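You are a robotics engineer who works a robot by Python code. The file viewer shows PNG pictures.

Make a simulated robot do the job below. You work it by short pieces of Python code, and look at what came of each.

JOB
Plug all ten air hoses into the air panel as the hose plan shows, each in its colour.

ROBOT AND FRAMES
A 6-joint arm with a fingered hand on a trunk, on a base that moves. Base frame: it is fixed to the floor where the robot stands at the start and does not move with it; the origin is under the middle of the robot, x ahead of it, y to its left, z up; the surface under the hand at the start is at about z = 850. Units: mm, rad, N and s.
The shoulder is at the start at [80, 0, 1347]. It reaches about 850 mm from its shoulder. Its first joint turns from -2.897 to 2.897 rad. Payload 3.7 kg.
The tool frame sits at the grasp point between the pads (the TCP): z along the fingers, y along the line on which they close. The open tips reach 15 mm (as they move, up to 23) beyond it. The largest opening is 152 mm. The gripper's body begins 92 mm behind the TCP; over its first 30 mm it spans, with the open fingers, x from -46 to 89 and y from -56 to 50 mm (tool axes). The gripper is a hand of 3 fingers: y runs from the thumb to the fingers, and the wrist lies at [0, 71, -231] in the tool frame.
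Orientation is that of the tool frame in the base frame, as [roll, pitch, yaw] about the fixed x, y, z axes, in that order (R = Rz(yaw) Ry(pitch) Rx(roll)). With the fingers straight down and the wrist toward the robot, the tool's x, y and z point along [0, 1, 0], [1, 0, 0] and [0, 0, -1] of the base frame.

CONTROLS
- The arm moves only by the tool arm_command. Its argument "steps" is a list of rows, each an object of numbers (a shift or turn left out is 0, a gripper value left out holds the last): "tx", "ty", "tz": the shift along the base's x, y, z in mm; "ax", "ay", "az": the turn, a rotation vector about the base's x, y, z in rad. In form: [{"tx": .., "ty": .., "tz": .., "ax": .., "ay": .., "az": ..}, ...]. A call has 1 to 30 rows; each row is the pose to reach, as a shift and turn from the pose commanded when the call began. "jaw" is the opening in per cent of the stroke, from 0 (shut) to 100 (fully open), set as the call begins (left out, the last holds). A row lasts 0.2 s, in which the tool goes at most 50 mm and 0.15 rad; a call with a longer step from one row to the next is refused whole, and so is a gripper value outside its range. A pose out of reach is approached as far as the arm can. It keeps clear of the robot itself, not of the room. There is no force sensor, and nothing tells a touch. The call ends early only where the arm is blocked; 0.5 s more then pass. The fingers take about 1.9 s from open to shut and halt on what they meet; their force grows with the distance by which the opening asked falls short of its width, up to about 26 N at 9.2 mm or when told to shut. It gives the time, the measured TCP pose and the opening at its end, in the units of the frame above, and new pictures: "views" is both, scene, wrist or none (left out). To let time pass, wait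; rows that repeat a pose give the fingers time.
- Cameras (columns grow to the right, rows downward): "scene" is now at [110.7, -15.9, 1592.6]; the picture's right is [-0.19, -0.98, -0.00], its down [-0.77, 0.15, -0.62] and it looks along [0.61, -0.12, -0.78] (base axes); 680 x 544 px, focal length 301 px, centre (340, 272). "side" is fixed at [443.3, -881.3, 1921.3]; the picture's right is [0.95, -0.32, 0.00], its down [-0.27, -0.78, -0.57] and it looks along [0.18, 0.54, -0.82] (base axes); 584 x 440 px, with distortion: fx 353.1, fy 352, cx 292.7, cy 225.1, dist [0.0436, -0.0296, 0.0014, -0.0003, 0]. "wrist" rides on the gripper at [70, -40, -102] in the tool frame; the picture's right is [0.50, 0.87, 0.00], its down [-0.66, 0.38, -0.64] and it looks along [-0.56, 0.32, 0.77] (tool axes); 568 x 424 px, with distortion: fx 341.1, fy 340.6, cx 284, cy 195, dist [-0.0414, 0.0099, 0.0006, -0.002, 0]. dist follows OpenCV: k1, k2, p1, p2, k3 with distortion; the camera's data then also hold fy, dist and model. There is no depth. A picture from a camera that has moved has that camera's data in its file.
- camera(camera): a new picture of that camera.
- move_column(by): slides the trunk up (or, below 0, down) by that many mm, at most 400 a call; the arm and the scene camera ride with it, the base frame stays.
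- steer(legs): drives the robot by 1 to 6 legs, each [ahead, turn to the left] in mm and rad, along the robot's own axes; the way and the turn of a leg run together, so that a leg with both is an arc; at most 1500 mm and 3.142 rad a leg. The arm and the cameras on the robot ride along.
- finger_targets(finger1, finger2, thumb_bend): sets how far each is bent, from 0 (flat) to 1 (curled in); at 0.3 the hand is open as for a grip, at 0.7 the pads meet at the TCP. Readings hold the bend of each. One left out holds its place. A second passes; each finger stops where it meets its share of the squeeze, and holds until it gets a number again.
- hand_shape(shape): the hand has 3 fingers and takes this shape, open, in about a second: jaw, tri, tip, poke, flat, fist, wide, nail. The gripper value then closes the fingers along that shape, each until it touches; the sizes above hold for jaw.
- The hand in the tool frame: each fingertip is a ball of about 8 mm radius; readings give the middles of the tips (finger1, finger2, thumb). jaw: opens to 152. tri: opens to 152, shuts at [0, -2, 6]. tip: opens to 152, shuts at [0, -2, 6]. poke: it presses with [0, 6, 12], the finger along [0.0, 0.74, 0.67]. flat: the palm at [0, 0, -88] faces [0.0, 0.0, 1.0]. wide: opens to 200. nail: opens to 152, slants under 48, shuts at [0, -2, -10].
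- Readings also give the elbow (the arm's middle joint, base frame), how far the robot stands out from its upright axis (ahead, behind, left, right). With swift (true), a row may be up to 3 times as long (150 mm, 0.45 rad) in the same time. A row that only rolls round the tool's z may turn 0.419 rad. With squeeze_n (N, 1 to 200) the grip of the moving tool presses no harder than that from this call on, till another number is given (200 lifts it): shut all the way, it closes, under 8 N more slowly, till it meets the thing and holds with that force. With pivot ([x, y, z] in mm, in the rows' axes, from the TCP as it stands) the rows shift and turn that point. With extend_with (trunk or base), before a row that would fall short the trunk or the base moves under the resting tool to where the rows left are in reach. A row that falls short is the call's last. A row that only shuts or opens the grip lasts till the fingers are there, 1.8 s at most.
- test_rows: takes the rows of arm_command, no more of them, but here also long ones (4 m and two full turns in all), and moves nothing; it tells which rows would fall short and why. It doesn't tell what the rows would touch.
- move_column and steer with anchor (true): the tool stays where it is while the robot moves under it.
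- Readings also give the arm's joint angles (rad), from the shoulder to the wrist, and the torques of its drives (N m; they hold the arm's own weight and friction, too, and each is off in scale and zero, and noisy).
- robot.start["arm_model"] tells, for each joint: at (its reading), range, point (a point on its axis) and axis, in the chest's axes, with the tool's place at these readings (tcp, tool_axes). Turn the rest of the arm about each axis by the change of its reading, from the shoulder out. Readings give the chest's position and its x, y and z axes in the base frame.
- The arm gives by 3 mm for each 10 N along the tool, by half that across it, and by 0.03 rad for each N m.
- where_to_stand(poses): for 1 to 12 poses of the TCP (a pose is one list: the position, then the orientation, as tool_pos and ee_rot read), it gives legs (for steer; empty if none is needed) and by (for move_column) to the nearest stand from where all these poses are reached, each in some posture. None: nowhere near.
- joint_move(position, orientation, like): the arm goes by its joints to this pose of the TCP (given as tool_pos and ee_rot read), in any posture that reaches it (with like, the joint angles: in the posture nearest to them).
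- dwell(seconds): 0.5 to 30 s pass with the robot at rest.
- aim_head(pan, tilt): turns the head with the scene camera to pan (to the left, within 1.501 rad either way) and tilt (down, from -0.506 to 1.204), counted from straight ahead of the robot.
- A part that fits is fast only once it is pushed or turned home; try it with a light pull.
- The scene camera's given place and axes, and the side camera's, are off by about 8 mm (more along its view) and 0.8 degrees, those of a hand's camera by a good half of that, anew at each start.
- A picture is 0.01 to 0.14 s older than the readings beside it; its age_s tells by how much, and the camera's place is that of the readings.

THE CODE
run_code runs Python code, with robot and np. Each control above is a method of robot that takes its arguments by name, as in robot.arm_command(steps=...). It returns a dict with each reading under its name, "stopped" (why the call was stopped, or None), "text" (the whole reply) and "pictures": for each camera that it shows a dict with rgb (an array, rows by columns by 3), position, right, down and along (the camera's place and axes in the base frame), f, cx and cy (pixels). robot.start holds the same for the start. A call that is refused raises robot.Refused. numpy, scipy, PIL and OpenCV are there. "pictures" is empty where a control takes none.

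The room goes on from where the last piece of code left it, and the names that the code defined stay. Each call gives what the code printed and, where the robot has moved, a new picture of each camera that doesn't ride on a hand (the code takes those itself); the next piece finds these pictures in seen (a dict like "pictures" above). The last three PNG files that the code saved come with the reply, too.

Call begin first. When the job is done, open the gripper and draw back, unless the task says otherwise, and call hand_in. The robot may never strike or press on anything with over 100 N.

Request:
begin()

```text
The code runs in /workdir/runs/start0.
time: 0.0
tool_pos: [426.4, -422.0, 988.0]
ee_rot: [3.141, 0.001, 1.57]
opening: 152.0
shape: jaw
bend: [0.3, 0.3, 0.3]
fingertips: [[72.7, 42.5, 5.9], [-73.2, 42.4, 5.4], [0.0, -83.9, 5.7]]
joint angles: [0.792, 1.218, 0.0, 0.319, -0.531, -2.011, -0.906]
joint torques: [-2.72, 19.68, 1.2, 6.36, -0.26, -0.62, -0.22]
elbow: [313.2, -238.0, 1264.7]
trunk travel left (down, up): [-707.0, 133.0]
robot x, y, heading: [-0.0, 0.1, -0.002]
stands out: [558.0, 268.0, 304.0, 508.0]
chest position: [-0.7, 0.2, 1346.7]
chest axes: [[1.0, 0.0, 0.0], [0.0, 1.0, 0.0002], [0.0, -0.0002, 1.0]]
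head pan, tilt: [-0.19, 0.897]
at 0 s; pictures: scene, side
```

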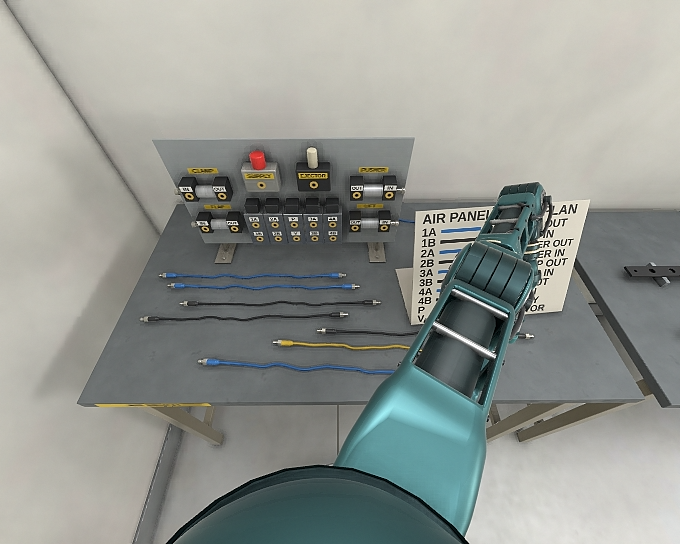

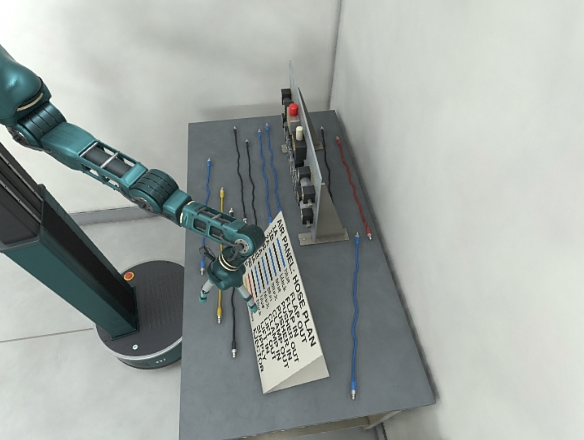

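```python
import json
for k,v in robot.start.items():
    if k=='pictures':
        for c,p in v.items():
            print(c,{a:(b if a!='rgb' else b.shape) for a,b in p.items()})
    else: print(k,v)
from PIL import Image
import cv2
def save(img,name,scale=1,box=None):
    if isinstance(img,dict): img=img['rgb']
    im=Image.fromarray(img)
    if box: im=im.crop(box)
    if scale!=1: im=im.resize((int(im.width*scale),int(im.height*scale)),Image.LANCZOS)
    im.save(name)
r=robot.camera(camera='wrist')
print(r.keys())
save(r['pictures']['wrist'],'w.png',2)
save(robot.start['pictures']['scene'],'s.png',3.5,(120,120,460,400))
save(robot.start['pictures']['side'],'d.png',3,(160,50,460,420))
print([a for a in dir(robot) if not a.startswith('_')])
```

```text
stopped None
text time: 0.0
tool_pos: [426.4, -422.0, 988.0]
ee_rot: [3.141, 0.001, 1.57]
opening: 152.0
shape: jaw
bend: [0.3, 0.3, 0.3]
fingertips: [[72.7, 42.5, 5.9], [-73.2, 42.4, 5.4], [0.0, -83.9, 5.7]]
joint angles: [0.792, 1.218, 0.0, 0.319, -0.531, -2.011, -0.906]
joint torques: [-2.72, 19.68, 1.2, 6.36, -0.26, -0.62, -0.22]
elbow: [313.2, -238.0, 1264.7]
trunk travel left (down, up): [-707.0, 133.0]
robot x, y, heading: [-0.0, 0.1, -0.002]
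stands out: [558.0, 268.0, 304.0, 508.0]
chest position: [-0.7, 0.2, 1346.7]
chest axes: [[1.0, 0.0, 0.0], [0.0, 1.0, 0.0002], [0.0, -0.0002, 1.0]]
head pan, tilt: [-0.19, 0.897]
time 0.0
tool_pos [426.4, -422.0, 988.0]
ee_rot [3.141, 0.001, 1.57]
opening 152.0
shape jaw
bend [0.3, 0.3, 0.3]
fingertips [[72.7, 42.5, 5.9], [-73.2, 42.4, 5.4], [0.0, -83.9, 5.7]]
joint angles [0.792, 1.218, 0.0, 0.319, -0.531, -2.011, -0.906]
joint torques [-2.72, 19.68, 1.2, 6.36, -0.26, -0.62, -0.22]
elbow [313.2, -238.0, 1264.7]
trunk travel left (down, up) [-707.0, 133.0]
robot x, y, heading [-0.0, 0.1, -0.002]
stands out [558.0, 268.0, 304.0, 508.0]
chest position [-0.7, 0.2, 1346.7]
chest axes [[1.0, 0.0, 0.0], [0.0, 1.0, 0.0002], [0.0, -0.0002, 1.0]]
head pan, tilt [-0.19, 0.897]
scene {'position': array([ 110.7,  -15.9, 1592.6]), 'right': array([-1.895e-01, -9.819e-01, -1.000e-04]), 'down': array([-0.7678,  0.1482, -0.6233]), 'along': array([ 0.612, -0.118, -0.782]), 'f': 301.1, 'cx': 340.0, 'cy': 272.0, 'age_s': 0.092, 'rgb': (544, 680, 3)}
wrist {'position': array([ 385.4, -352.6, 1089.3]), 'right': array([ 8.659e-01,  5.002e-01, -8.000e-04]), 'down': array([ 0.3832, -0.6622,  0.6439]), 'along': array([ 0.3215, -0.5579, -0.7651]), 'f': 341.1, 'cx': 284.0, 'cy': 195.0, 'fy': 340.6, 'dist': array([-0.0414,  0.0099,  0.0006, -0.002 ,  0.    ]), 'model': 'radial', 'age_s': 0.078, 'rgb': (424, 568, 3)}
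side {'position': array([ 443.3, -881.3, 1921.3]), 'right': array([ 0.9463, -0.3231,  0.    ]), 'down': array([-0.2661, -0.7794, -0.5672]), 'along': array([ 0.1833,  0.5368, -0.8236]), 'f': 353.1, 'cx': 292.7, 'cy': 225.1, 'fy': 352.0, 'dist': array([ 0.0436, -0.0296,  0.0014, -0.0003,  0.    ]), 'model': 'radial', 'age_s': 0.083, 'rgb': (440, 584, 3)}
arm_model {'at': [0.79273, 1.21876, 0.0, 0.31852, -0.53041, -2.0101, -0.90513], 'range': [[-2.86234, 2.86234], [-1.15192, 2.16421], [0.0, 0.0], [0.03491, 2.56563], [-2.86234, 2.86234], [-2.00713, 0.95993], [-3.00197, 3.00197]], 'point': [[80.0, 0.2, 98.3], [80.0, 0.2, 0.1], [147.4, -68.3, -35.2], [313.3, -236.6, -84.7], [371.2, -295.4, -122.5], [496.1, -422.1, -128.5], [451.1, -422.1, -182.1]], 'axis': [[0.0, -0.0002, -1.0], [-0.7123, -0.7019, 0.0001], [0.0, 0.0, 0.0], [-0.7123, -0.7019, 0.0001], [0.7015, -0.7119, -0.0334], [-0.6025, -0.6174, 0.5057], [-0.6428, -0.0002, -0.766]], 'slides': [False, False, False, False, False, False, False], 'tcp': [425.4, -422.1, -359.0], 'tool_axes': [[0.0001, 1.0, -0.0003], [1.0, -0.0001, 0.0], [0.0, -0.0003, -1.0]]}
dict_keys(['stopped', 'text', 'taken', 'pictures'])
['Refused', 'start']
at 0 s; pictures: w.png, s.png, d.png
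```

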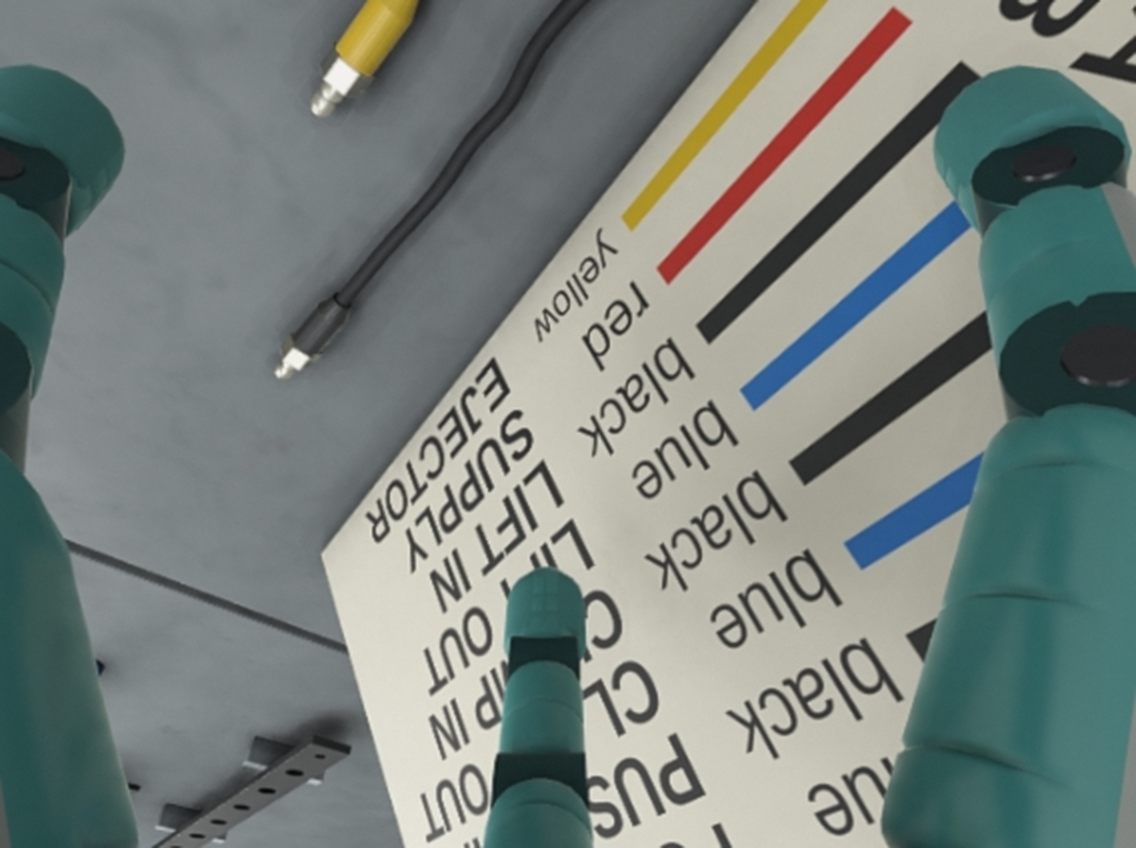

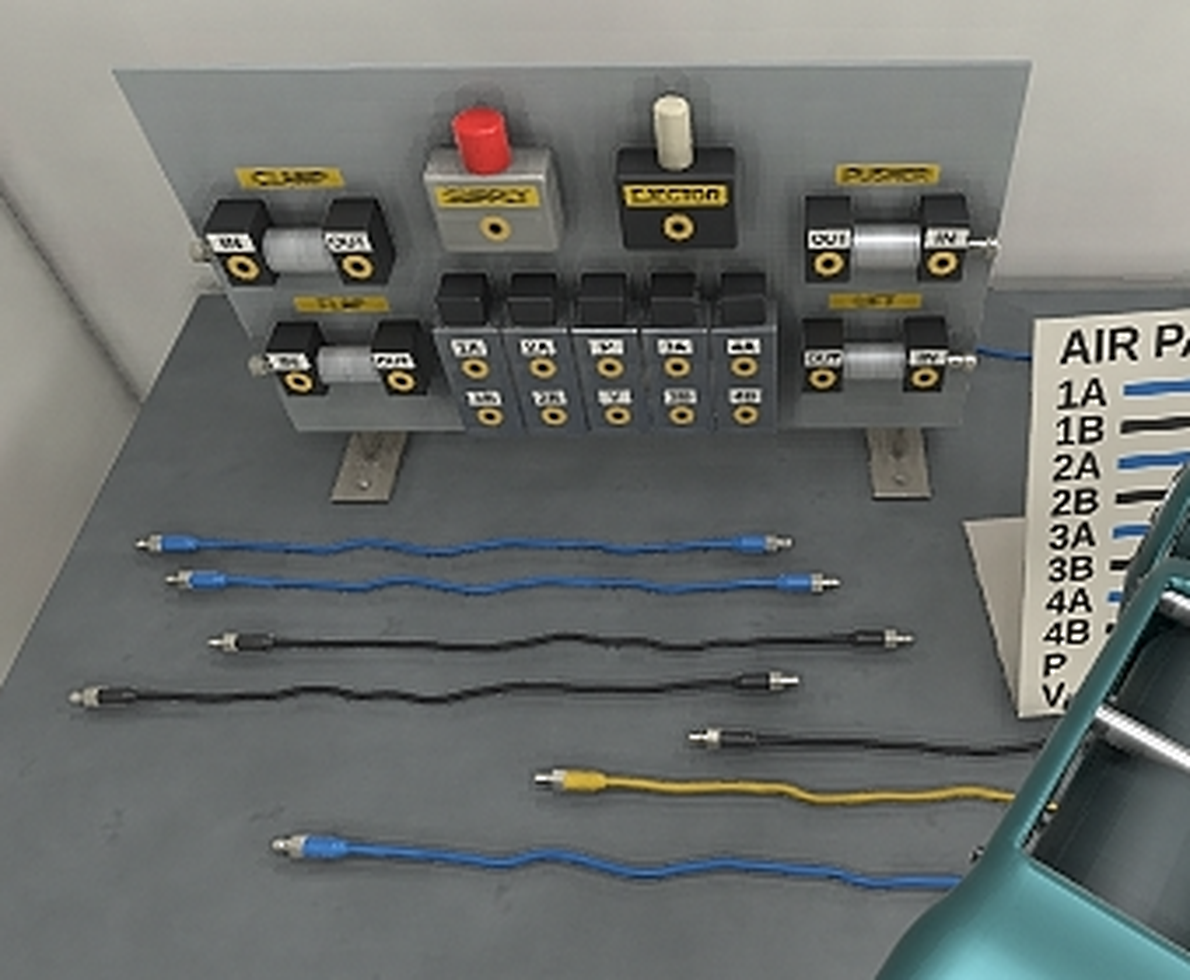

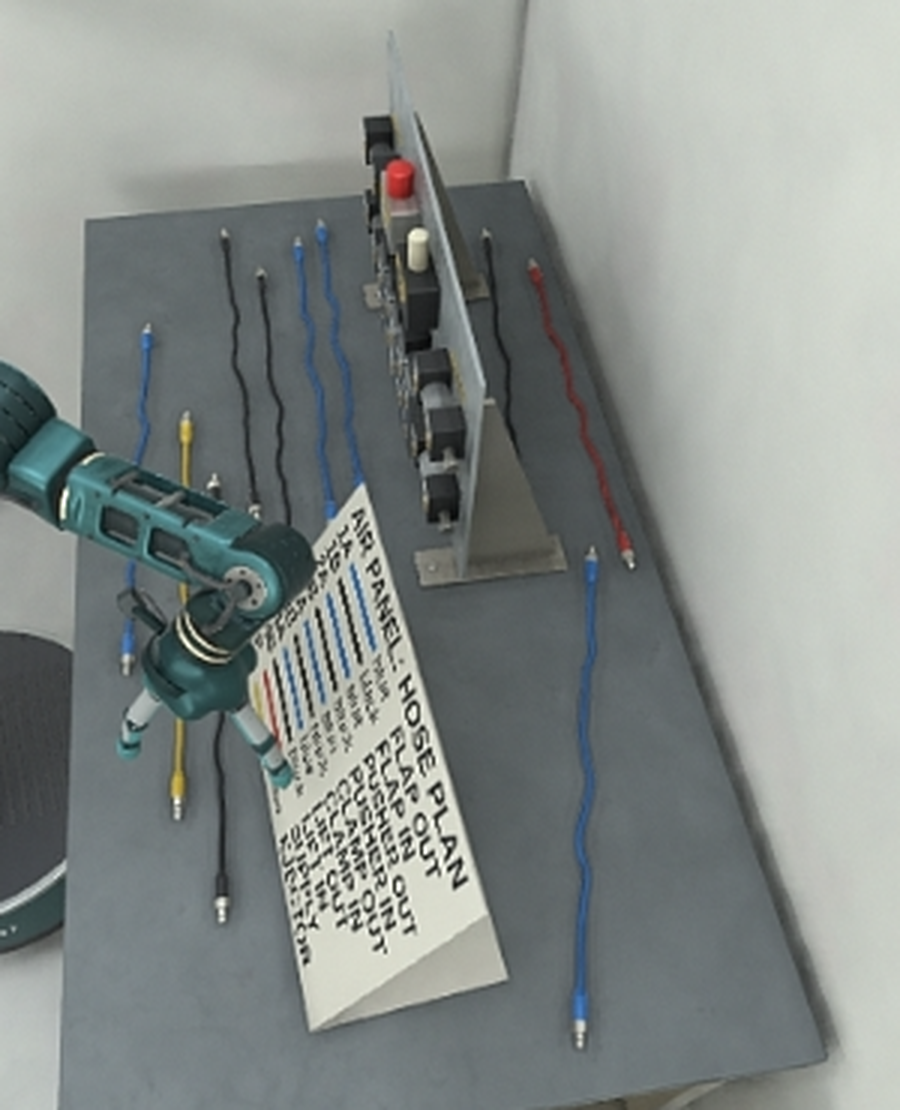

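```python
import time
from scipy.spatial.transform import Rotation as Rot
np.set_printoptions(precision=3,suppress=True,linewidth=160)
def Kd(p):
    K=np.array([[p['f'],0,p['cx']],[0,p.get('fy',p['f']),p['cy']],[0,0,1.]])
    return K,np.array(p.get('dist',np.zeros(5)),float)
def camR(p): return np.array([p['right'],p['down'],p['along']]).T
def ray(p,uv):
    K,d=Kd(p)
    n=cv2.undistortPoints(np.array(uv,float).reshape(-1,1,2),K,d).reshape(2)
    v=camR(p)@np.array([n[0],n[1],1.]); return np.array(p['position'],float),v/np.linalg.norm(v)
def onz(p,uv,z):
    o,v=ray(p,uv); return o+v*(z-o[2])/v[2]
def proj(p,X):
    K,d=Kd(p); X=np.array(X,float).reshape(-1,3)
    Xc=(X-p['position'])@camR(p)
    return cv2.projectPoints(Xc,np.zeros(3),np.zeros(3),K,d)[0].reshape(-1,2)
def tri(obs):
    A=np.zeros((3,3));b=np.zeros(3);rs=[]
    for p,uv in obs:
        o,v=ray(p,uv);M=np.eye(3)-np.outer(v,v);A+=M;b+=M@o;rs.append((o,M))
    X=np.linalg.solve(A,b);return X,[round(np.linalg.norm(M@(X-o)),2) for o,M in rs]
S0=robot.start['pictures']['scene'];D0=robot.start['pictures']['side']
s=lambda u,v:(120+u/3.5,120+v/3.5); d=lambda u,v:(160+u/3,50+v/3)
print('red knob',tri([(S0,s(480,120)),(D0,d(400,168))]))
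print('white',tri([(S0,s(673,102)),(D0,d(418,235))]))
print('top L',tri([(S0,s(113,70)),(D0,d(390,32))]))
print('top R',tri([(S0,s(1031,62)),(D0,d(486,385))]))
print('blue1 L',tri([(S0,s(137,544)),(D0,d(321,220))]))
print('yellow L',tri([(S0,s(535,779)),(D0,d(187,412))]))
for n,uv in dict(b1L=(137,544),b1R=(793,542),b2L=(166,579),b2R=(839,583),k1L=(208,642),k1R=(914,638),k2L=(70,697),k2R=(798,681),k3L=(688,737),yL=(535,779),b3L=(272,846),footL=(360,500),footR=(902,497),card1=(1018,716),card2=(963,521)).items(): print(n,onz(S0,s(*uv),856))
for n,uv in dict(k3R=(222,922),yR=(178,820),b3R=(127,675),b4L=(591,546),b4R=(580,1048),rL=(532,259),rR=(630,570),k4L=(486,229),t1=(85,219),t2=(526,181),t3=(826,1058),card3=(310,1030),card4=(508,980),foot=(567,568),foot2=(420,585)).items(): print(n,onz(D0,d(*uv),856))
```

```text
red knob (array([ 763.977,   40.52 , 1211.302]), [np.float64(16.63), np.float64(16.63)])
white (array([ 741.409,  -83.266, 1223.928]), [np.float64(15.72), np.float64(15.72)])
top L (array([ 825.824,  264.375, 1232.099]), [np.float64(20.16), np.float64(20.16)])
top R (array([ 722.597, -312.706, 1241.841]), [np.float64(11.28), np.float64(11.28)])
blue1 L (array([764.658, 412.83 , 852.283]), [np.float64(16.61), np.float64(16.61)])
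yellow L (array([482.757,  88.373, 848.87 ]), [np.float64(8.18), np.float64(8.18)])
b1L [780.126 426.105 856.   ]
b1R [ 672.163 -144.934  856.   ]
b2L [735.07  394.702 856.   ]
b2R [ 620.802 -174.723  856.   ]
k1L [661.115 350.31  856.   ]
k1R [ 554.451 -222.797  856.   ]
k2L [627.989 450.932 856.   ]
k2R [ 532.624 -120.139  856.   ]
k3L [500.015 -26.314 856.   ]
yL [487.15   91.797 856.   ]
b3L [470.585 281.092 856.   ]
footL [795.175 234.617 856.   ]
footR [ 704.542 -253.828  856.   ]
card1 [ 469.015 -283.132  856.   ]
card2 [ 666.641 -300.249  856.   ]
k3R [ 369.252 -572.83   856.   ]
yR [ 349.932 -460.573  856.   ]
b3R [ 330.803 -280.994  856.   ]
b4L [ 890.261 -290.602  856.   ]
b4R [ 650.264 -784.047  856.   ]
rL [1021.608  201.745  856.   ]
rR [ 919.469 -336.609  856.   ]
k4L [981.931 285.667 856.   ]
t1 [414.379 501.59  856.   ]
t2 [1082.581  370.514  856.   ]
t3 [ 855.909 -861.324  856.   ]
card3 [ 423.374 -691.271  856.   ]
card4 [ 610.407 -710.397  856.   ]
foot [ 850.142 -310.079  856.   ]
foot2 [ 677.14  -276.128  856.   ]
at 0 s; pictures: none, as the robot has not moved
```

```python
lib=r'''
import numpy as np, cv2, time, pickle
from PIL import Image, ImageDraw
from scipy.spatial.transform import Rotation as Rot
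from scipy.optimize import least_squares
AM=robot.start['arm_model']
JI=[0,1,3,4,5,6]
QR=np.array([AM['range'][i] for i in JI]); Q0=np.array([AM['at'][i] for i in JI])
JP=np.array([AM['point'][i] for i in JI]); JA=np.array([AM['axis'][i] for i in JI]); JA/=np.linalg.norm(JA,axis=1)[:,None]
T0p=np.array(AM['tcp']); T0R=np.array(AM['tool_axes']).T
def rv(v): return Rot.from_rotvec(v).as_matrix()
def eul(e): return Rot.from_euler('xyz',e).as_matrix()
def toeul(R): return Rot.from_matrix(R).as_euler('xyz')
def logR(R): return Rot.from_matrix(R).as_rotvec()
def fk(q,full=False):
    R=np.eye(3);t=np.zeros(3);pts=[]
    for i in range(6):
        pts.append(R@JP[i]+t)
        Ri=rv(JA[i]*(q[i]-Q0[i])); ti=JP[i]-Ri@JP[i]
        t=R@ti+t; R=R@Ri
    if full: return R@T0p+t,R@T0R,np.array(pts)
    return R@T0p+t,R@T0R
ST={'r':robot.start}
def upd(r):
    if 'tool_pos' in r: ST['r']=r
    return r
def cur():
    r=ST['r']; return np.array(r['tool_pos'],float),eul(r['ee_rot'])
def curq(): return np.array([ST['r']['joint angles'][i] for i in JI])
def chest():
    r=ST['r']; return np.array(r['chest position'],float),np.array(r['chest axes'],float).T
def ik(p,R,q0,ch=None):
    cp,cR=ch if ch is not None else chest()
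    pl=cR.T@(np.array(p)-cp); Rl=cR.T@R
    def f(q):
        a,b=fk(q); return np.r_[(a-pl)/300,logR(b@Rl.T)]
    s=least_squares(f,np.clip(q0,QR[:,0]+1e-3,QR[:,1]-1e-3),bounds=(QR[:,0],QR[:,1]),xtol=1e-6,ftol=1e-6,max_nfev=60)
    return s.x,np.linalg.norm(s.fun)
def brief(r=None):
    r=r or ST['r']
    print('t',r['time'],'pos',r['tool_pos'],'rot',r['ee_rot'],'open',r['opening'],'q',np.array(r['joint angles'])[JI],'chestz',r['chest position'][2],'stop',r.get('stopped'))
def row(d,w=(0,0,0)): return dict(tx=float(d[0]),ty=float(d[1]),tz=float(d[2]),ax=float(w[0]),ay=float(w[1]),az=float(w[2]))
def rel(d,w=(0,0,0),step=30,astep=0.1,hold=0,**kw):
    d=np.array(d,float);w=np.array(w,float)
    n=int(max(1,np.ceil(np.linalg.norm(d)/step),np.ceil(np.linalg.norm(w)/astep)))
    done=0
    while done<n:
        m=min(30-hold,n-done)
        rows=[row(d*(i+1)/n,w*(i+1)/n) for i in range(m)]
        done+=m
        if done==n: rows+=[rows[-1]]*hold
        r=upd(robot.arm_command(steps=rows,**kw))
        if r['stopped']:
            print('STOPPED',r['stopped']); break
    return r
def goto(p,R=None,**kw):
    p0,R0=cur()
    w=np.zeros(3) if R is None else logR(R@R0.T)
    return rel(np.array(p,float)-p0,w,**kw)
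def grip(j,n=1,**kw): return upd(robot.arm_command(steps=[row([0,0,0])]*n,jaw=float(j),**kw))
def cam(c):
    p=robot.camera(camera=c)['pictures'][c]; p=dict(p); p['tp'],p['tR']=cur(); p['name']=c; p['st']={k:v for k,v in ST['r'].items() if k not in('pictures','text','arm_model')}; return p
'''
open('lib.py','w').write(lib); exec(lib)
print(fk(curq())[0]+chest()[0])
r=rel([-40,0,150]); brief(); print(r['text'])
W=[cam('wrist')]; save(W[0],'w.png',2)
```

```text
[ 424.684 -421.405  987.457]
t 0.8 pos [424.1, -424.5, 1003.3] rot [3.139, 0.001, 1.57] open 152.0 q [ 0.798  1.372  0.019 -0.504 -1.88  -0.833] chestz 1348.3 stop None
time: 0.8
tool_pos: [424.1, -424.5, 1003.3]
ee_rot: [3.139, 0.001, 1.57]
opening: 152.0
shape: jaw
bend: [0.3, 0.3, 0.3]
fingertips: [[72.7, 42.5, 5.9], [-73.2, 42.4, 5.4], [0.0, -83.9, 5.7]]
joint angles: [0.798, 1.372, 0.0, 0.019, -0.504, -1.88, -0.833]
joint torques: [-2.71, 19.35, 1.17, 6.51, -0.29, -0.74, -0.26]
elbow: [320.4, -245.7, 1317.4]
out of reach, approached as far as the arm can: row 1 (row 1: joint 3 at its end (1 is at the shoulder); short by 10.0 mm and 0.0 rad)
joints allow a turn about the tool's z of: [0.0, 0.0]
trunk travel left (down, up): [-707.0, 133.0]
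robot x, y, heading: [-0.0, 0.1, -0.002]
stands out: [556.0, 268.0, 304.0, 510.0]
chest position: [-0.1, 0.5, 1348.3]
chest axes: [[1.0, 0.0, 0.0003], [0.0, 1.0, 0.0], [-0.0003, 0.0, 1.0]]
head pan, tilt: [-0.19, 0.897]
at 1 s; pictures: scene, side, w.png
```

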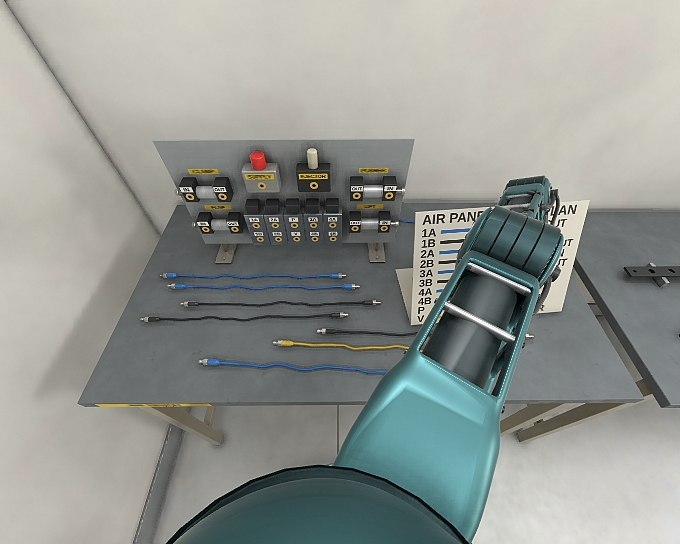

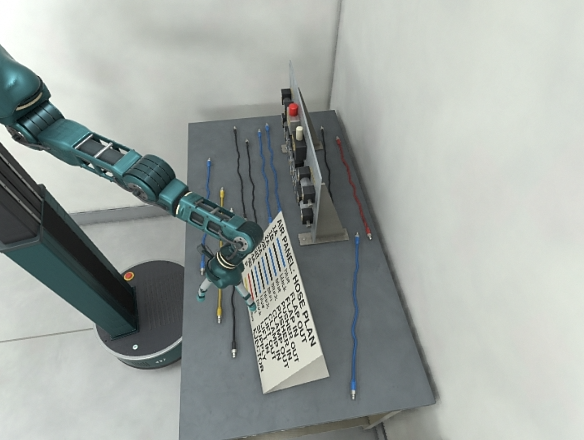

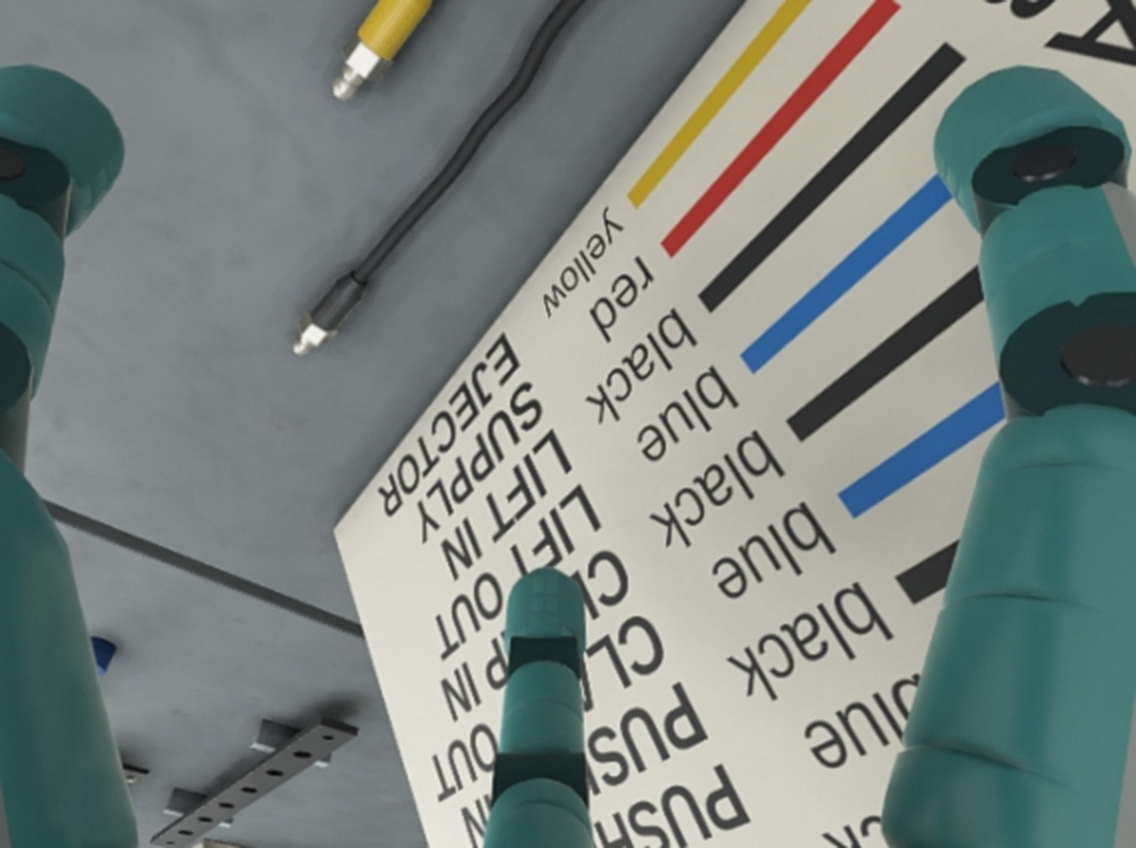

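```python
print(r.keys())
for e in [0.03,0.2,0.3,0.4,0.6,1,1.5,2,2.5]:
    q=np.array([0,np.pi/2,e,0,0,0]); p,R,pts=fk(q,True); print(e,np.linalg.norm(pts[4]-pts[1]).round(1),pts[2],pts[4],p, R[:,2],R[:,1])
print(QR)
def allik(p,R,ch=None,n=30):
    rng=np.random.default_rng(0);sol=[]
    for i in range(n):
        q,e=ik(p,R,rng.uniform(QR[:,0],QR[:,1]),ch)
        if e<1e-3 and not any(np.abs(q-s).max()<0.02 for s in sol): sol.append(q)
    return sol
print(allik(*cur()))
```

```text
dict_keys(['stopped', 'text', 'time', 'tool_pos', 'ee_rot', 'opening', 'shape', 'bend', 'fingertips', 'joint angles', 'joint torques', 'elbow', 'out of reach, approached as far as the arm can', "joints allow a turn about the tool's z of", 'trunk travel left (down, up)', 'robot x, y, heading', 'stands out', 'chest position', 'chest axes', 'head pan, tilt', 'pictures'])
0.03 604.0 [421.265   0.17   35.074] [683.949   0.193   7.881] [903.036   0.239 108.523] [0.746 0.    0.666] [-0.666  0.     0.746]
0.2 607.1 [421.265   0.17   35.074] [684.763   0.2    52.715] [883.665   0.252 188.972] [0.623 0.    0.782] [-0.782  0.     0.623]
0.3 606.8 [421.265   0.17   35.074] [681.686   0.205  78.933] [865.99    0.26  234.366] [0.542 0.    0.841] [-0.841  0.     0.542]
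0.4 605.1 [421.265   0.17   35.074] [676.006   0.209 104.712] [843.873   0.268 277.769] [0.455 0.    0.89 ] [-0.89   0.     0.455]
0.6 597.3 [421.265   0.17   35.074] [657.093   0.217 153.933] [787.232   0.281 356.89 ] [0.269 0.    0.963] [-0.963  0.     0.269]
1 564.1 [421.265   0.17   35.074] [592.191   0.232 236.387] [633.022   0.304 474.001] [-0.127  0.     0.992] [-0.992 -0.    -0.127]
1.5 492.0 [421.265   0.17   35.074] [474.752   0.243 293.689] [396.666   0.316 521.791] [-0.587  0.     0.81 ] [-0.81  -0.    -0.587]
2 390.5 [421.265   0.17   35.074] [344.217   0.245 287.673] [166.333   0.31  450.415] [-0.903  0.     0.429] [-0.429 -0.    -0.903]
2.5 267.5 [421.265   0.17   35.074] [232.547   0.237 219.812] [ -1.584   0.286 277.349] [-0.998 -0.    -0.057] [ 0.057 -0.    -0.998]
[[-2.862  2.862]
 [-1.152  2.164]
 [ 0.035  2.566]
 [-2.862  2.862]
 [-2.007  0.96 ]
 [-3.002  3.002]]
[array([ 0.798,  1.36 ,  0.047, -0.505, -1.892, -0.839])]
at 1 s; pictures: none, as the robot has not moved
```

```python
r=upd(robot.move_column(by=125)); brief()
def frame(z,x):
    z=np.array(z,float);z/=np.linalg.norm(z);x=np.array(x,float);x=x-z*(x@z);x/=np.linalg.norm(x)
    return np.array([x,np.cross(z,x),z]).T
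th=-0.19
U=np.array([np.cos(th),np.sin(th),0]);V=np.array([-np.sin(th),np.cos(th),0]);Z=np.array([0,0,1.])
for p in ([480,-100,1080],[520,0,1100],[450,-250,1150]):
  for tilt in (0,0.3,0.6):
    for sg in (1,-1):
        R=frame(U*np.sin(tilt)-Z*np.cos(tilt),sg*U)
        print(p,tilt,sg,allik(p,R,n=12))
```

```text
t 2.8 pos [423.0, -425.5, 1126.8] rot [-3.139, -0.005, 1.569] open 152.0 q [ 0.799  1.361  0.044 -0.508 -1.899 -0.843] chestz 1472.2 stop None
[480, -100, 1080] 0 1 []
[480, -100, 1080] 0 -1 []
[480, -100, 1080] 0.3 1 []
[480, -100, 1080] 0.3 -1 [array([ 0.047,  0.278,  2.014, -0.809, -1.965, -1.77 ])]
[480, -100, 1080] 0.6 1 [array([ 0.506,  0.099,  2.137,  0.871, -1.797,  1.436])]
[480, -100, 1080] 0.6 -1 [array([ 0.016,  0.072,  2.173, -0.798, -1.72 , -1.519])]
[520, 0, 1100] 0 1 []
[520, 0, 1100] 0 -1 []
[520, 0, 1100] 0.3 1 [array([ 0.152,  0.354,  1.982,  0.735, -1.903,  1.904])]
[520, 0, 1100] 0.3 -1 []
[520, 0, 1100] 0.6 1 [array([ 0.145,  0.148,  2.161,  0.675, -1.656,  1.686])]
[520, 0, 1100] 0.6 -1 [array([-0.285,  0.243,  2.024, -0.956, -1.913, -1.383])]
[450, -250, 1150] 0 1 []
[450, -250, 1150] 0 -1 []
[450, -250, 1150] 0.3 1 []
[450, -250, 1150] 0.3 -1 [array([ 0.484,  0.439,  2.08 , -0.63 , -1.938, -2.165])]
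[450, -250, 1150] 0.6 1 []
[450, -250, 1150] 0.6 -1 [array([ 0.544,  0.244,  2.268, -0.475, -1.712, -1.97 ])]
at 3 s; pictures: scene, side
```

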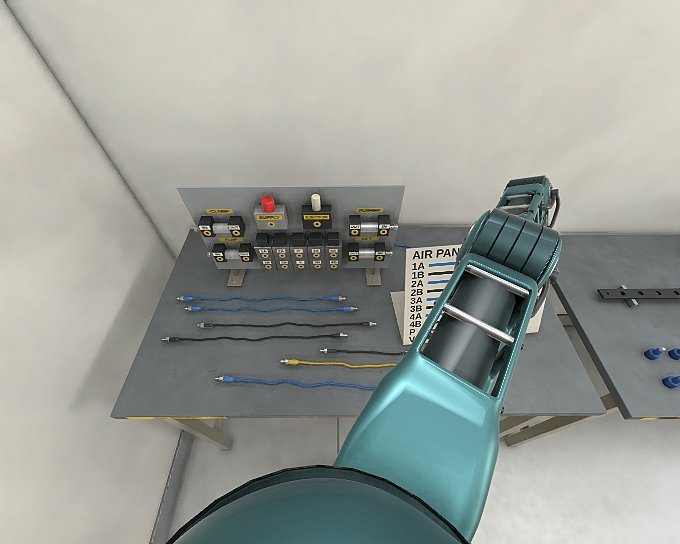

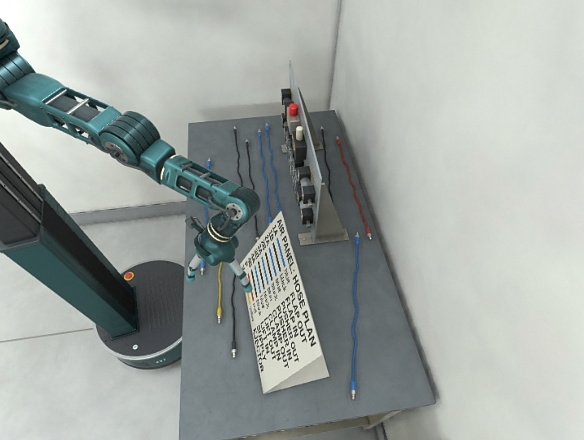

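```python
def q7(q): return [float(q[0]),float(q[1]),0.0]+[float(a) for a in q[2:]]
def jm(p,R,q):
    r=upd(robot.joint_move(position=[float(a) for a in p],orientation=[float(a) for a in toeul(R)],like=q7(q))); brief(); return r
def tiltR(t,sg=-1,yaw=0):
    u=rv([0,0,yaw])@U
    return frame(u*np.sin(t)-Z*np.cos(t),sg*(u*np.cos(t)+Z*np.sin(t)))
p=np.array([530,0,1130.]);R=tiltR(0.7)
sol=allik(p,R,n=12);print(sol)
q0=curq()
for a in np.linspace(0,1,9):
    pp,RR,pts=fk(q0+(sol[0]-q0)*a,True); print(pp+chest()[0],pts[2]+chest()[0],pts[4]+chest()[0])
```

```text
[array([-0.301,  0.253,  2.081, -0.999, -1.886, -1.375])]
[ 421.842 -425.425 1127.599] [ 317.757 -245.764 1435.481] [ 493.773 -426.638 1357.715]
[ 487.836 -396.039 1109.175] [ 342.439 -205.717 1388.755] [ 547.365 -365.239 1340.77 ]
[ 542.922 -351.022 1095.775] [ 355.241 -160.43  1343.628] [ 583.406 -292.253 1326.071]
[ 583.435 -294.146 1087.705] [ 355.184 -113.339 1300.964] [ 599.51  -212.727 1314.071]
[ 606.915 -230.    1085.161] [ 342.264  -68.016 1261.579] [ 594.714 -132.149 1305.173]
[ 612.275 -163.631 1088.226] [ 317.448  -27.9   1226.227] [ 569.542  -56.053 1299.722]
[ 599.875 -100.138 1096.865] [ 282.608    3.965 1195.587] [ 525.955   10.378 1297.991]
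[ 571.471  -44.281 1110.917] [ 240.371   25.16  1170.244] [ 467.208   62.677 1300.177]
[ 530.068   -0.103 1130.106] [ 193.924   34.073 1150.684] [ 397.612   97.407 1306.394]
at 3 s; pictures: none, as the robot has not moved
```

```python
print('card TL',tri([(S0,s(1035,321)),(D0,d(362,484))]), 'TR',tri([(S0,(590,201)),(D0,d(487,912))]))
p=np.array([520,-50,1300.]);R=tiltR(0.9)
sol=allik(p,R,n=12);print(sol)
for a in np.linspace(0,1,9):
    pp,RR,pts=fk(q0+(sol[0]-q0)*a,True); print(pp+chest()[0],pts[2]+chest()[0],pts[4]+chest()[0])
```

```text
card TL (array([ 611.148, -298.716, 1124.31 ]), [np.float64(8.88), np.float64(8.88)]) TR (array([ 567.908, -709.664, 1137.453]), [np.float64(1.47), np.float64(1.47)])
[array([-0.196,  0.516,  2.44 , -1.121, -1.993, -1.852])]
[ 421.842 -425.425 1127.599] [ 317.757 -245.764 1435.481] [ 493.773 -426.638 1357.715]
[ 495.377 -411.351 1139.314] [ 341.724 -210.755 1399.707] [ 546.828 -374.796 1372.006]
[ 557.254 -377.642 1158.262] [ 357.561 -171.675 1364.742] [ 581.789 -309.22  1388.144]
[ 602.397 -328.354 1182.315] [ 364.56  -130.478 1330.977] [ 595.533 -235.242 1404.605]
[ 627.253 -268.851 1209.202] [ 362.482  -89.224 1298.789] [ 586.594 -158.899 1419.886]
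[ 630.135 -205.272 1236.596] [ 351.561  -49.976 1268.537] [ 555.302  -86.423 1432.569]
[ 611.385 -143.918 1262.224] [ 332.495  -14.688 1240.558] [ 503.765  -23.706 1441.383]
[ 573.329  -90.604 1283.992] [ 306.41    14.898 1215.166] [ 435.693   24.198 1445.263]
[ 520.034  -50.052 1300.119] [ 274.8     37.341 1192.643] [ 356.081   53.499 1443.397]
at 3 s; pictures: none, as the robot has not moved
```

```python
qa=np.array([0.8,0.95,1.6,-0.5,-1.95,-0.85])
for qs,qe in((q0,qa),(qa,sol[0])):
  for a in np.linspace(0,1,5):
    pp,RR,pts=fk(qs+(qe-qs)*a,True); print(pp+chest()[0],RR[:,2],pts[4]+chest()[0])
grip(20)
pp,RR=fk(qa); jm(pp+chest()[0],RR,qa)
jm(p,R,sol[0])
W.append(cam('wrist'));save(W[-1],'w.png',2)
Sc=cam('scene');save(Sc,'s.png',3,(300,150,640,400))
```

```text
[ 421.842 -425.425 1127.599] [-0.005  0.005 -1.   ] [ 493.773 -426.638 1357.715]
[ 471.119 -475.313 1161.858] [ 0.185 -0.188 -0.964] [ 497.932 -431.12  1397.35 ]
[ 502.324 -506.633 1214.632] [ 0.362 -0.367 -0.857] [ 484.641 -417.658 1438.013]
[ 512.824 -516.648 1279.326] [ 0.511 -0.519 -0.685] [ 454.538 -386.88  1473.983]
[ 501.471 -504.144 1348.572] [ 0.623 -0.631 -0.462] [ 409.456 -340.648 1500.001]
[ 501.471 -504.144 1348.572] [ 0.623 -0.631 -0.462] [ 409.456 -340.648 1500.001]
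[ 564.388 -379.492 1338.967] [ 0.719 -0.494 -0.489] [ 447.902 -227.452 1485.405]
[ 584.977 -253.682 1327.605] [ 0.768 -0.363 -0.528] [ 448.405 -116.123 1470.978]
[ 567.436 -140.332 1314.684] [ 0.782 -0.247 -0.573] [ 415.097  -19.11  1456.914]
[ 520.034  -50.052 1300.119] [ 0.769 -0.148 -0.621] [ 356.081   53.499 1443.397]
Traceback (most recent call last):
  File "code8", line 6, in <module>
    pp,RR=fk(qa); jm(pp+chest()[0],RR,qa)
                  ~~^^^^^^^^^^^^^^^^^^^^^
  File "code6", line 3, in jm
    r=upd(robot.joint_move(position=[float(a) for a in p],orientation=[float(a) for a in toeul(R)],like=q7(q))); brief(); return r
          ~~~~~~~~~~~~~~~~^^^^^^^^^^^^^^^^^^^^^^^^^^^^^^^^^^^^^^^^^^^^^^^^^^^^^^^^^^^^^^^^^^^^^^^^^^^^^^^^^^^^
Refused: it found no way there; nothing moved
at 6 s; pictures: scene, side
```

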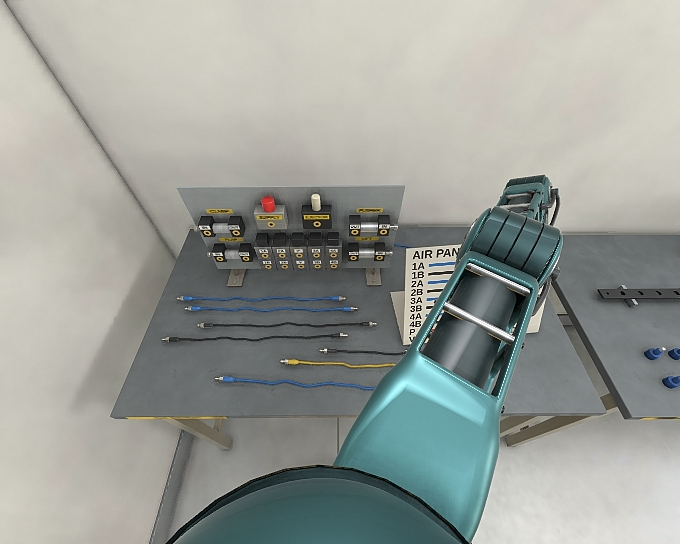

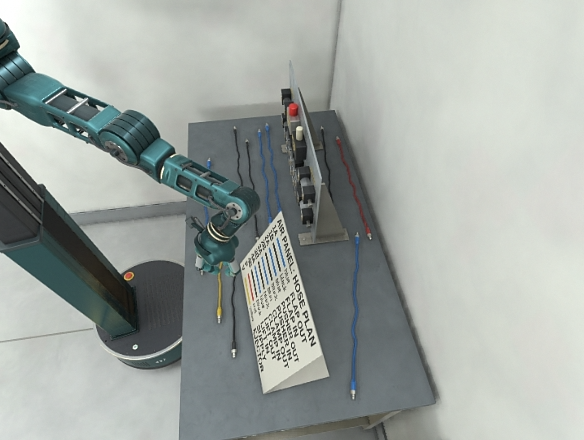

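```python
for qa in ([0.8,0.85,1.5,-0.5,-1.6,-0.85],[0.8,1.0,1.0,-0.5,-1.6,-0.85],[0.8,1.2,0.7,-0.5,-1.7,-0.85]):
    qa=np.array(qa)
    pp,RR=fk(qa); print(pp+chest()[0])
    try:
        jm(pp+chest()[0],RR,qa); break
    except robot.Refused as e: print(e)
```

```text
[ 529.082 -528.822 1307.63 ]
it found no way there; nothing moved
[ 538.372 -538.402 1208.232]
t 7.9 pos [539.3, -538.7, 1208.2] rot [2.524, 0.619, 1.528] open 30.5 q [ 0.801  1.004  0.991 -0.497 -1.595 -0.846] chestz 1474.1 stop None
at 8 s; pictures: scene, side
```

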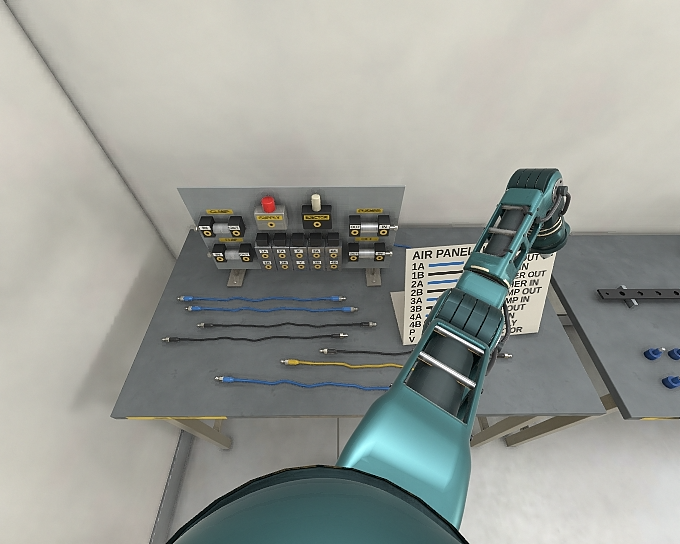

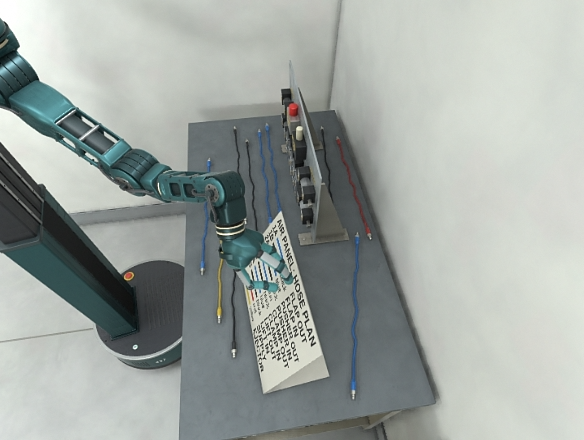

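```python
lib2=r'''
def bad(r):
    ks=[k for k in r if 'out of reach' in k or 'block' in k or 'short' in k]
    if r.get('stopped') or ks:
        print('!!',r.get('stopped'),[(k,r[k]) for k in ks]); return True
    return False
class Halt(Exception): pass
def follow(poses,hold=0,**kw):
    pb,Rb=cur(); i=0
    while i<len(poses):
        ch=poses[i:i+30-hold]; i+=len(ch)
        rows=[row(p-pb,logR(R@Rb.T)) for p,R in ch]
        if i==len(poses): rows+=[rows[-1]]*hold
        r=upd(robot.arm_command(steps=rows,**kw))
        if bad(r): brief(); raise Halt()
        pb,Rb=ch[-1]
    return r
def line(p0,R0,p1,R1,step=30,astep=0.1):
    w=logR(R1@R0.T); n=int(max(1,np.ceil(np.linalg.norm(p1-p0)/step),np.ceil(np.linalg.norm(w)/astep)))
    return [(p0+(p1-p0)*(i+1)/n,rv(w*(i+1)/n)@R0) for i in range(n)]
def checkpath(poses,q=None,ch=None,margin=0.03):
    q=curq() if q is None else q; qs=[]
    for p,R in poses:
        q2,e=ik(p,R,q,ch)
        if e>2e-3 or np.abs(q2-q).max()>0.6 or (q2-QR[:,0]).min()<margin or (QR[:,1]-q2).min()<margin or q2[2]<0.35: return False,qs+[q2]
        q=q2;qs.append(q)
    return True,qs
def goto(p,R=None,step=30,astep=0.1,chk=True,**kw):
    p0,R0=cur(); R=R0 if R is None else R
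    P=line(p0,R0,np.array(p,float),R,step,astep)
    if chk:
        ok,qs=checkpath(P)
        if not ok: print('unreachable at',len(qs),'of',len(P),qs[-1]); raise Halt()
    return follow(P,**kw)
def rel(d,w=(0,0,0),**kw):
    p0,R0=cur(); return goto(p0+np.array(d,float),rv(np.array(w,float))@R0,**kw)
def wfk(q):
    cp,cR=chest(); p,R=fk(q); return cR@p+cp,cR@R
def jposes(q1,step=35,astep=0.11):
    q0=curq(); p0,R0=cur(); pm,Rm=wfk(q0); n=1
    while True:
        P=[wfk(q0+(q1-q0)*(i+1)/n) for i in range(n)]
        P=[(p+(p0-pm)*(1-(i+1)/n),rv(logR(R0@Rm.T)*(1-(i+1)/n))@R) for i,(p,R) in enumerate(P)]
        A=[(p0,R0)]+P
        if all(np.linalg.norm(a[0]-b[0])<step and np.linalg.norm(logR(a[1]@b[1].T))<astep for a,b in zip(A,A[1:])) and np.abs(q1-q0).max()/n<0.15: return P
        n+=1
def jgo(q1,**kw): return follow(jposes(np.array(q1,float)),**kw)
'''
open('lib2.py','w').write(lib2); exec(lib2)
qa=np.array([0.8,0.9,1.6,-0.5,-1.6,-0.85])
jgo(qa);brief()
qb=np.array([-0.3,0.45,2.1,-0.5,-1.2,-0.85])
for pp,RR in jposes(qb)[::4]: print(pp)
jgo(qb);brief()
W.append(cam('wrist'));save(W[-1],'w.png',2)
Sc=cam('scene');save(Sc,'s.png',3,(300,150,640,400))
```

```text
t 9.6 pos [528.0, -527.8, 1384.1] rot [1.943, 0.896, 1.114] open 30.5 q [ 0.799  0.899  1.606 -0.504 -1.606 -0.852] chestz 1474.1 stop None
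[ 551.389 -503.859 1383.02 ]
[ 630.573 -397.222 1379.711]
[ 684.268 -277.567 1378.04 ]
[ 710.377 -151.232 1378.029]
[ 708.413  -24.845 1379.691]
[ 679.513   95.088 1383.027]
t 14.7 pos [657.3, 152.7, 1385.9] rot [1.218, 1.104, 1.711] open 30.5 q [-0.304  0.454  2.096 -0.504 -1.197 -0.852] chestz 1474.1 stop None
at 15 s; pictures: scene, side, w.png, s.png
```

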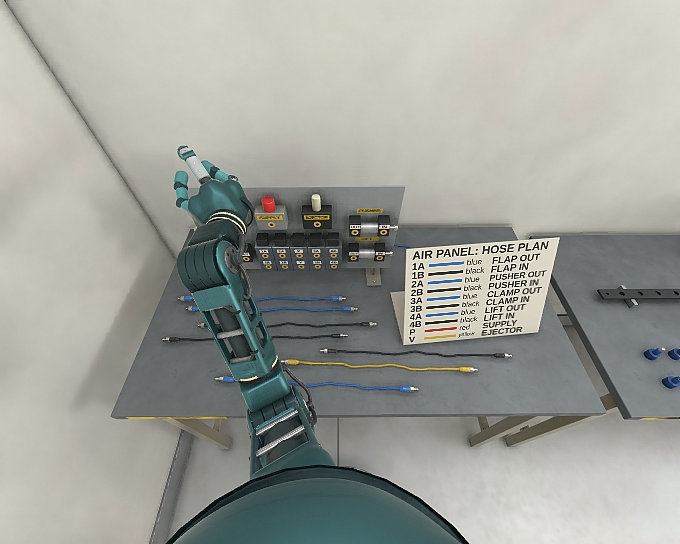

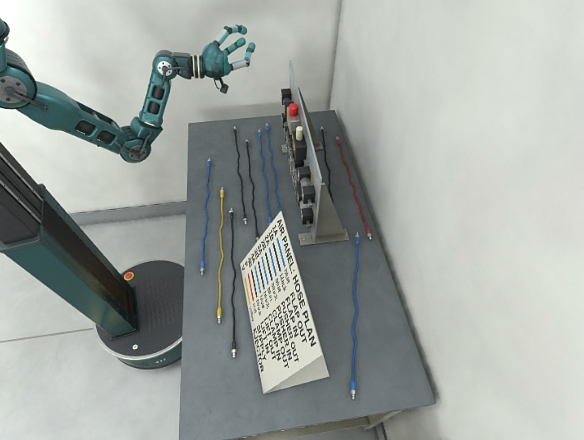

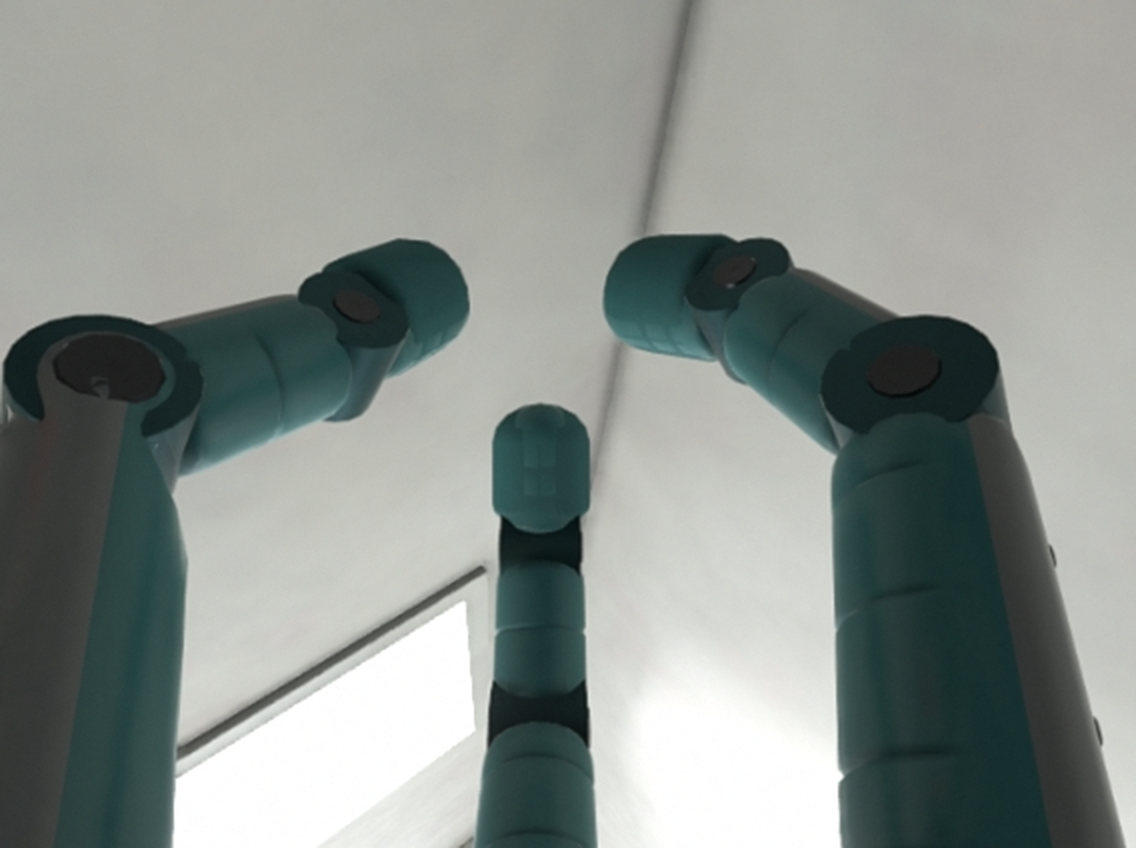

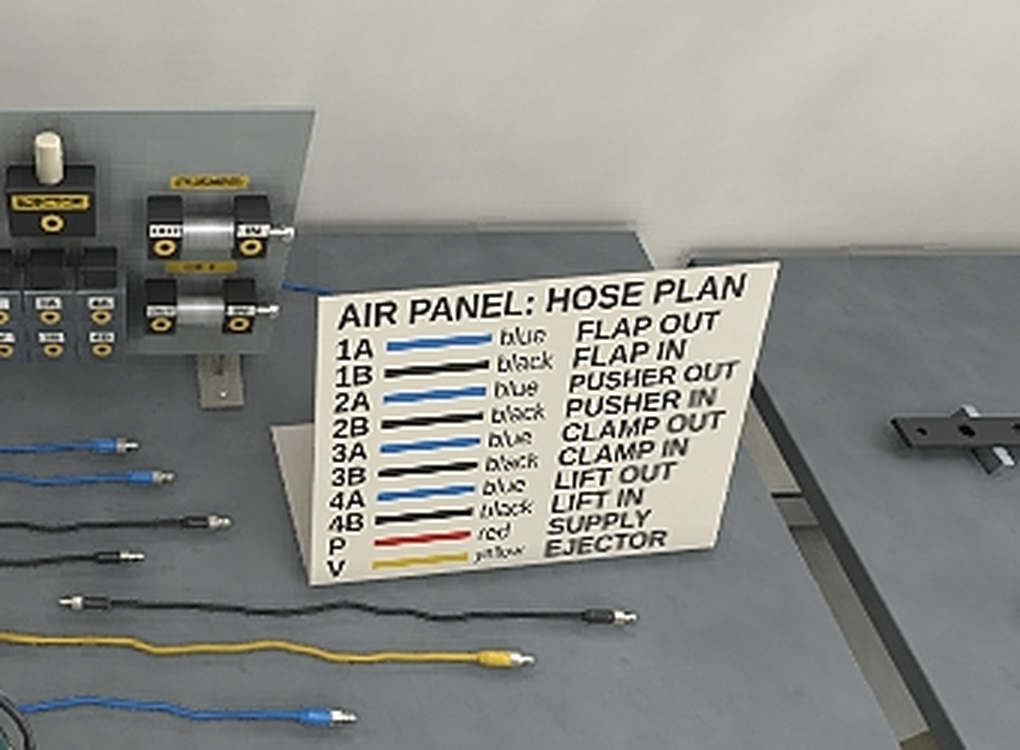

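```python
qc=np.array([-0.55,0.75,2.25,-1.3,-1.5,-0.85])
for pp,RR in jposes(qc)[::3]: print(pp,RR[:,2])
pp,RR,pts=fk(qc,True);print(pp+chest()[0],RR,pts+chest()[0])
jgo(qc);brief()
def lookat(X):
    cp,cR=chest(); v=cR.T@(np.array(X)-cp)-np.array([100,0,250])
    r=upd(robot.aim_head(pan=float(np.arctan2(v[1],v[0])),tilt=float(np.clip(np.arctan2(-v[2],np.hypot(v[0],v[1])),-0.5,1.2)))); return r
lookat(cur()[0])
Sc=cam('scene');save(Sc,'s.png',3,(200,150,480,400))
```

```text
[ 654.724  147.148 1412.936] [0.909 0.376 0.178]
[ 629.077  120.604 1494.275] [0.947 0.154 0.281]
[ 576.517   81.668 1561.42 ] [ 0.918 -0.115  0.379]
[ 576.509   81.668 1561.477] [[ 0.393 -0.051  0.918]
 [ 0.388  0.914 -0.115]
 [-0.834  0.401  0.379]] [[  80.       0.5   1572.4  ]
 [  79.981    0.485 1474.2  ]
 [ 300.128  135.391 1248.303]
 [ 339.779  159.682 1326.254]
 [ 361.265  172.868 1502.474]
 [ 412.773  125.541 1504.735]]
t 16.6 pos [573.2, 79.2, 1561.4] rot [0.821, 0.982, 0.788] open 30.5 q [-0.548  0.749  2.262 -1.295 -1.504 -0.857] chestz 1474.3 stop None
at 18 s; pictures: scene, side, s.png
```

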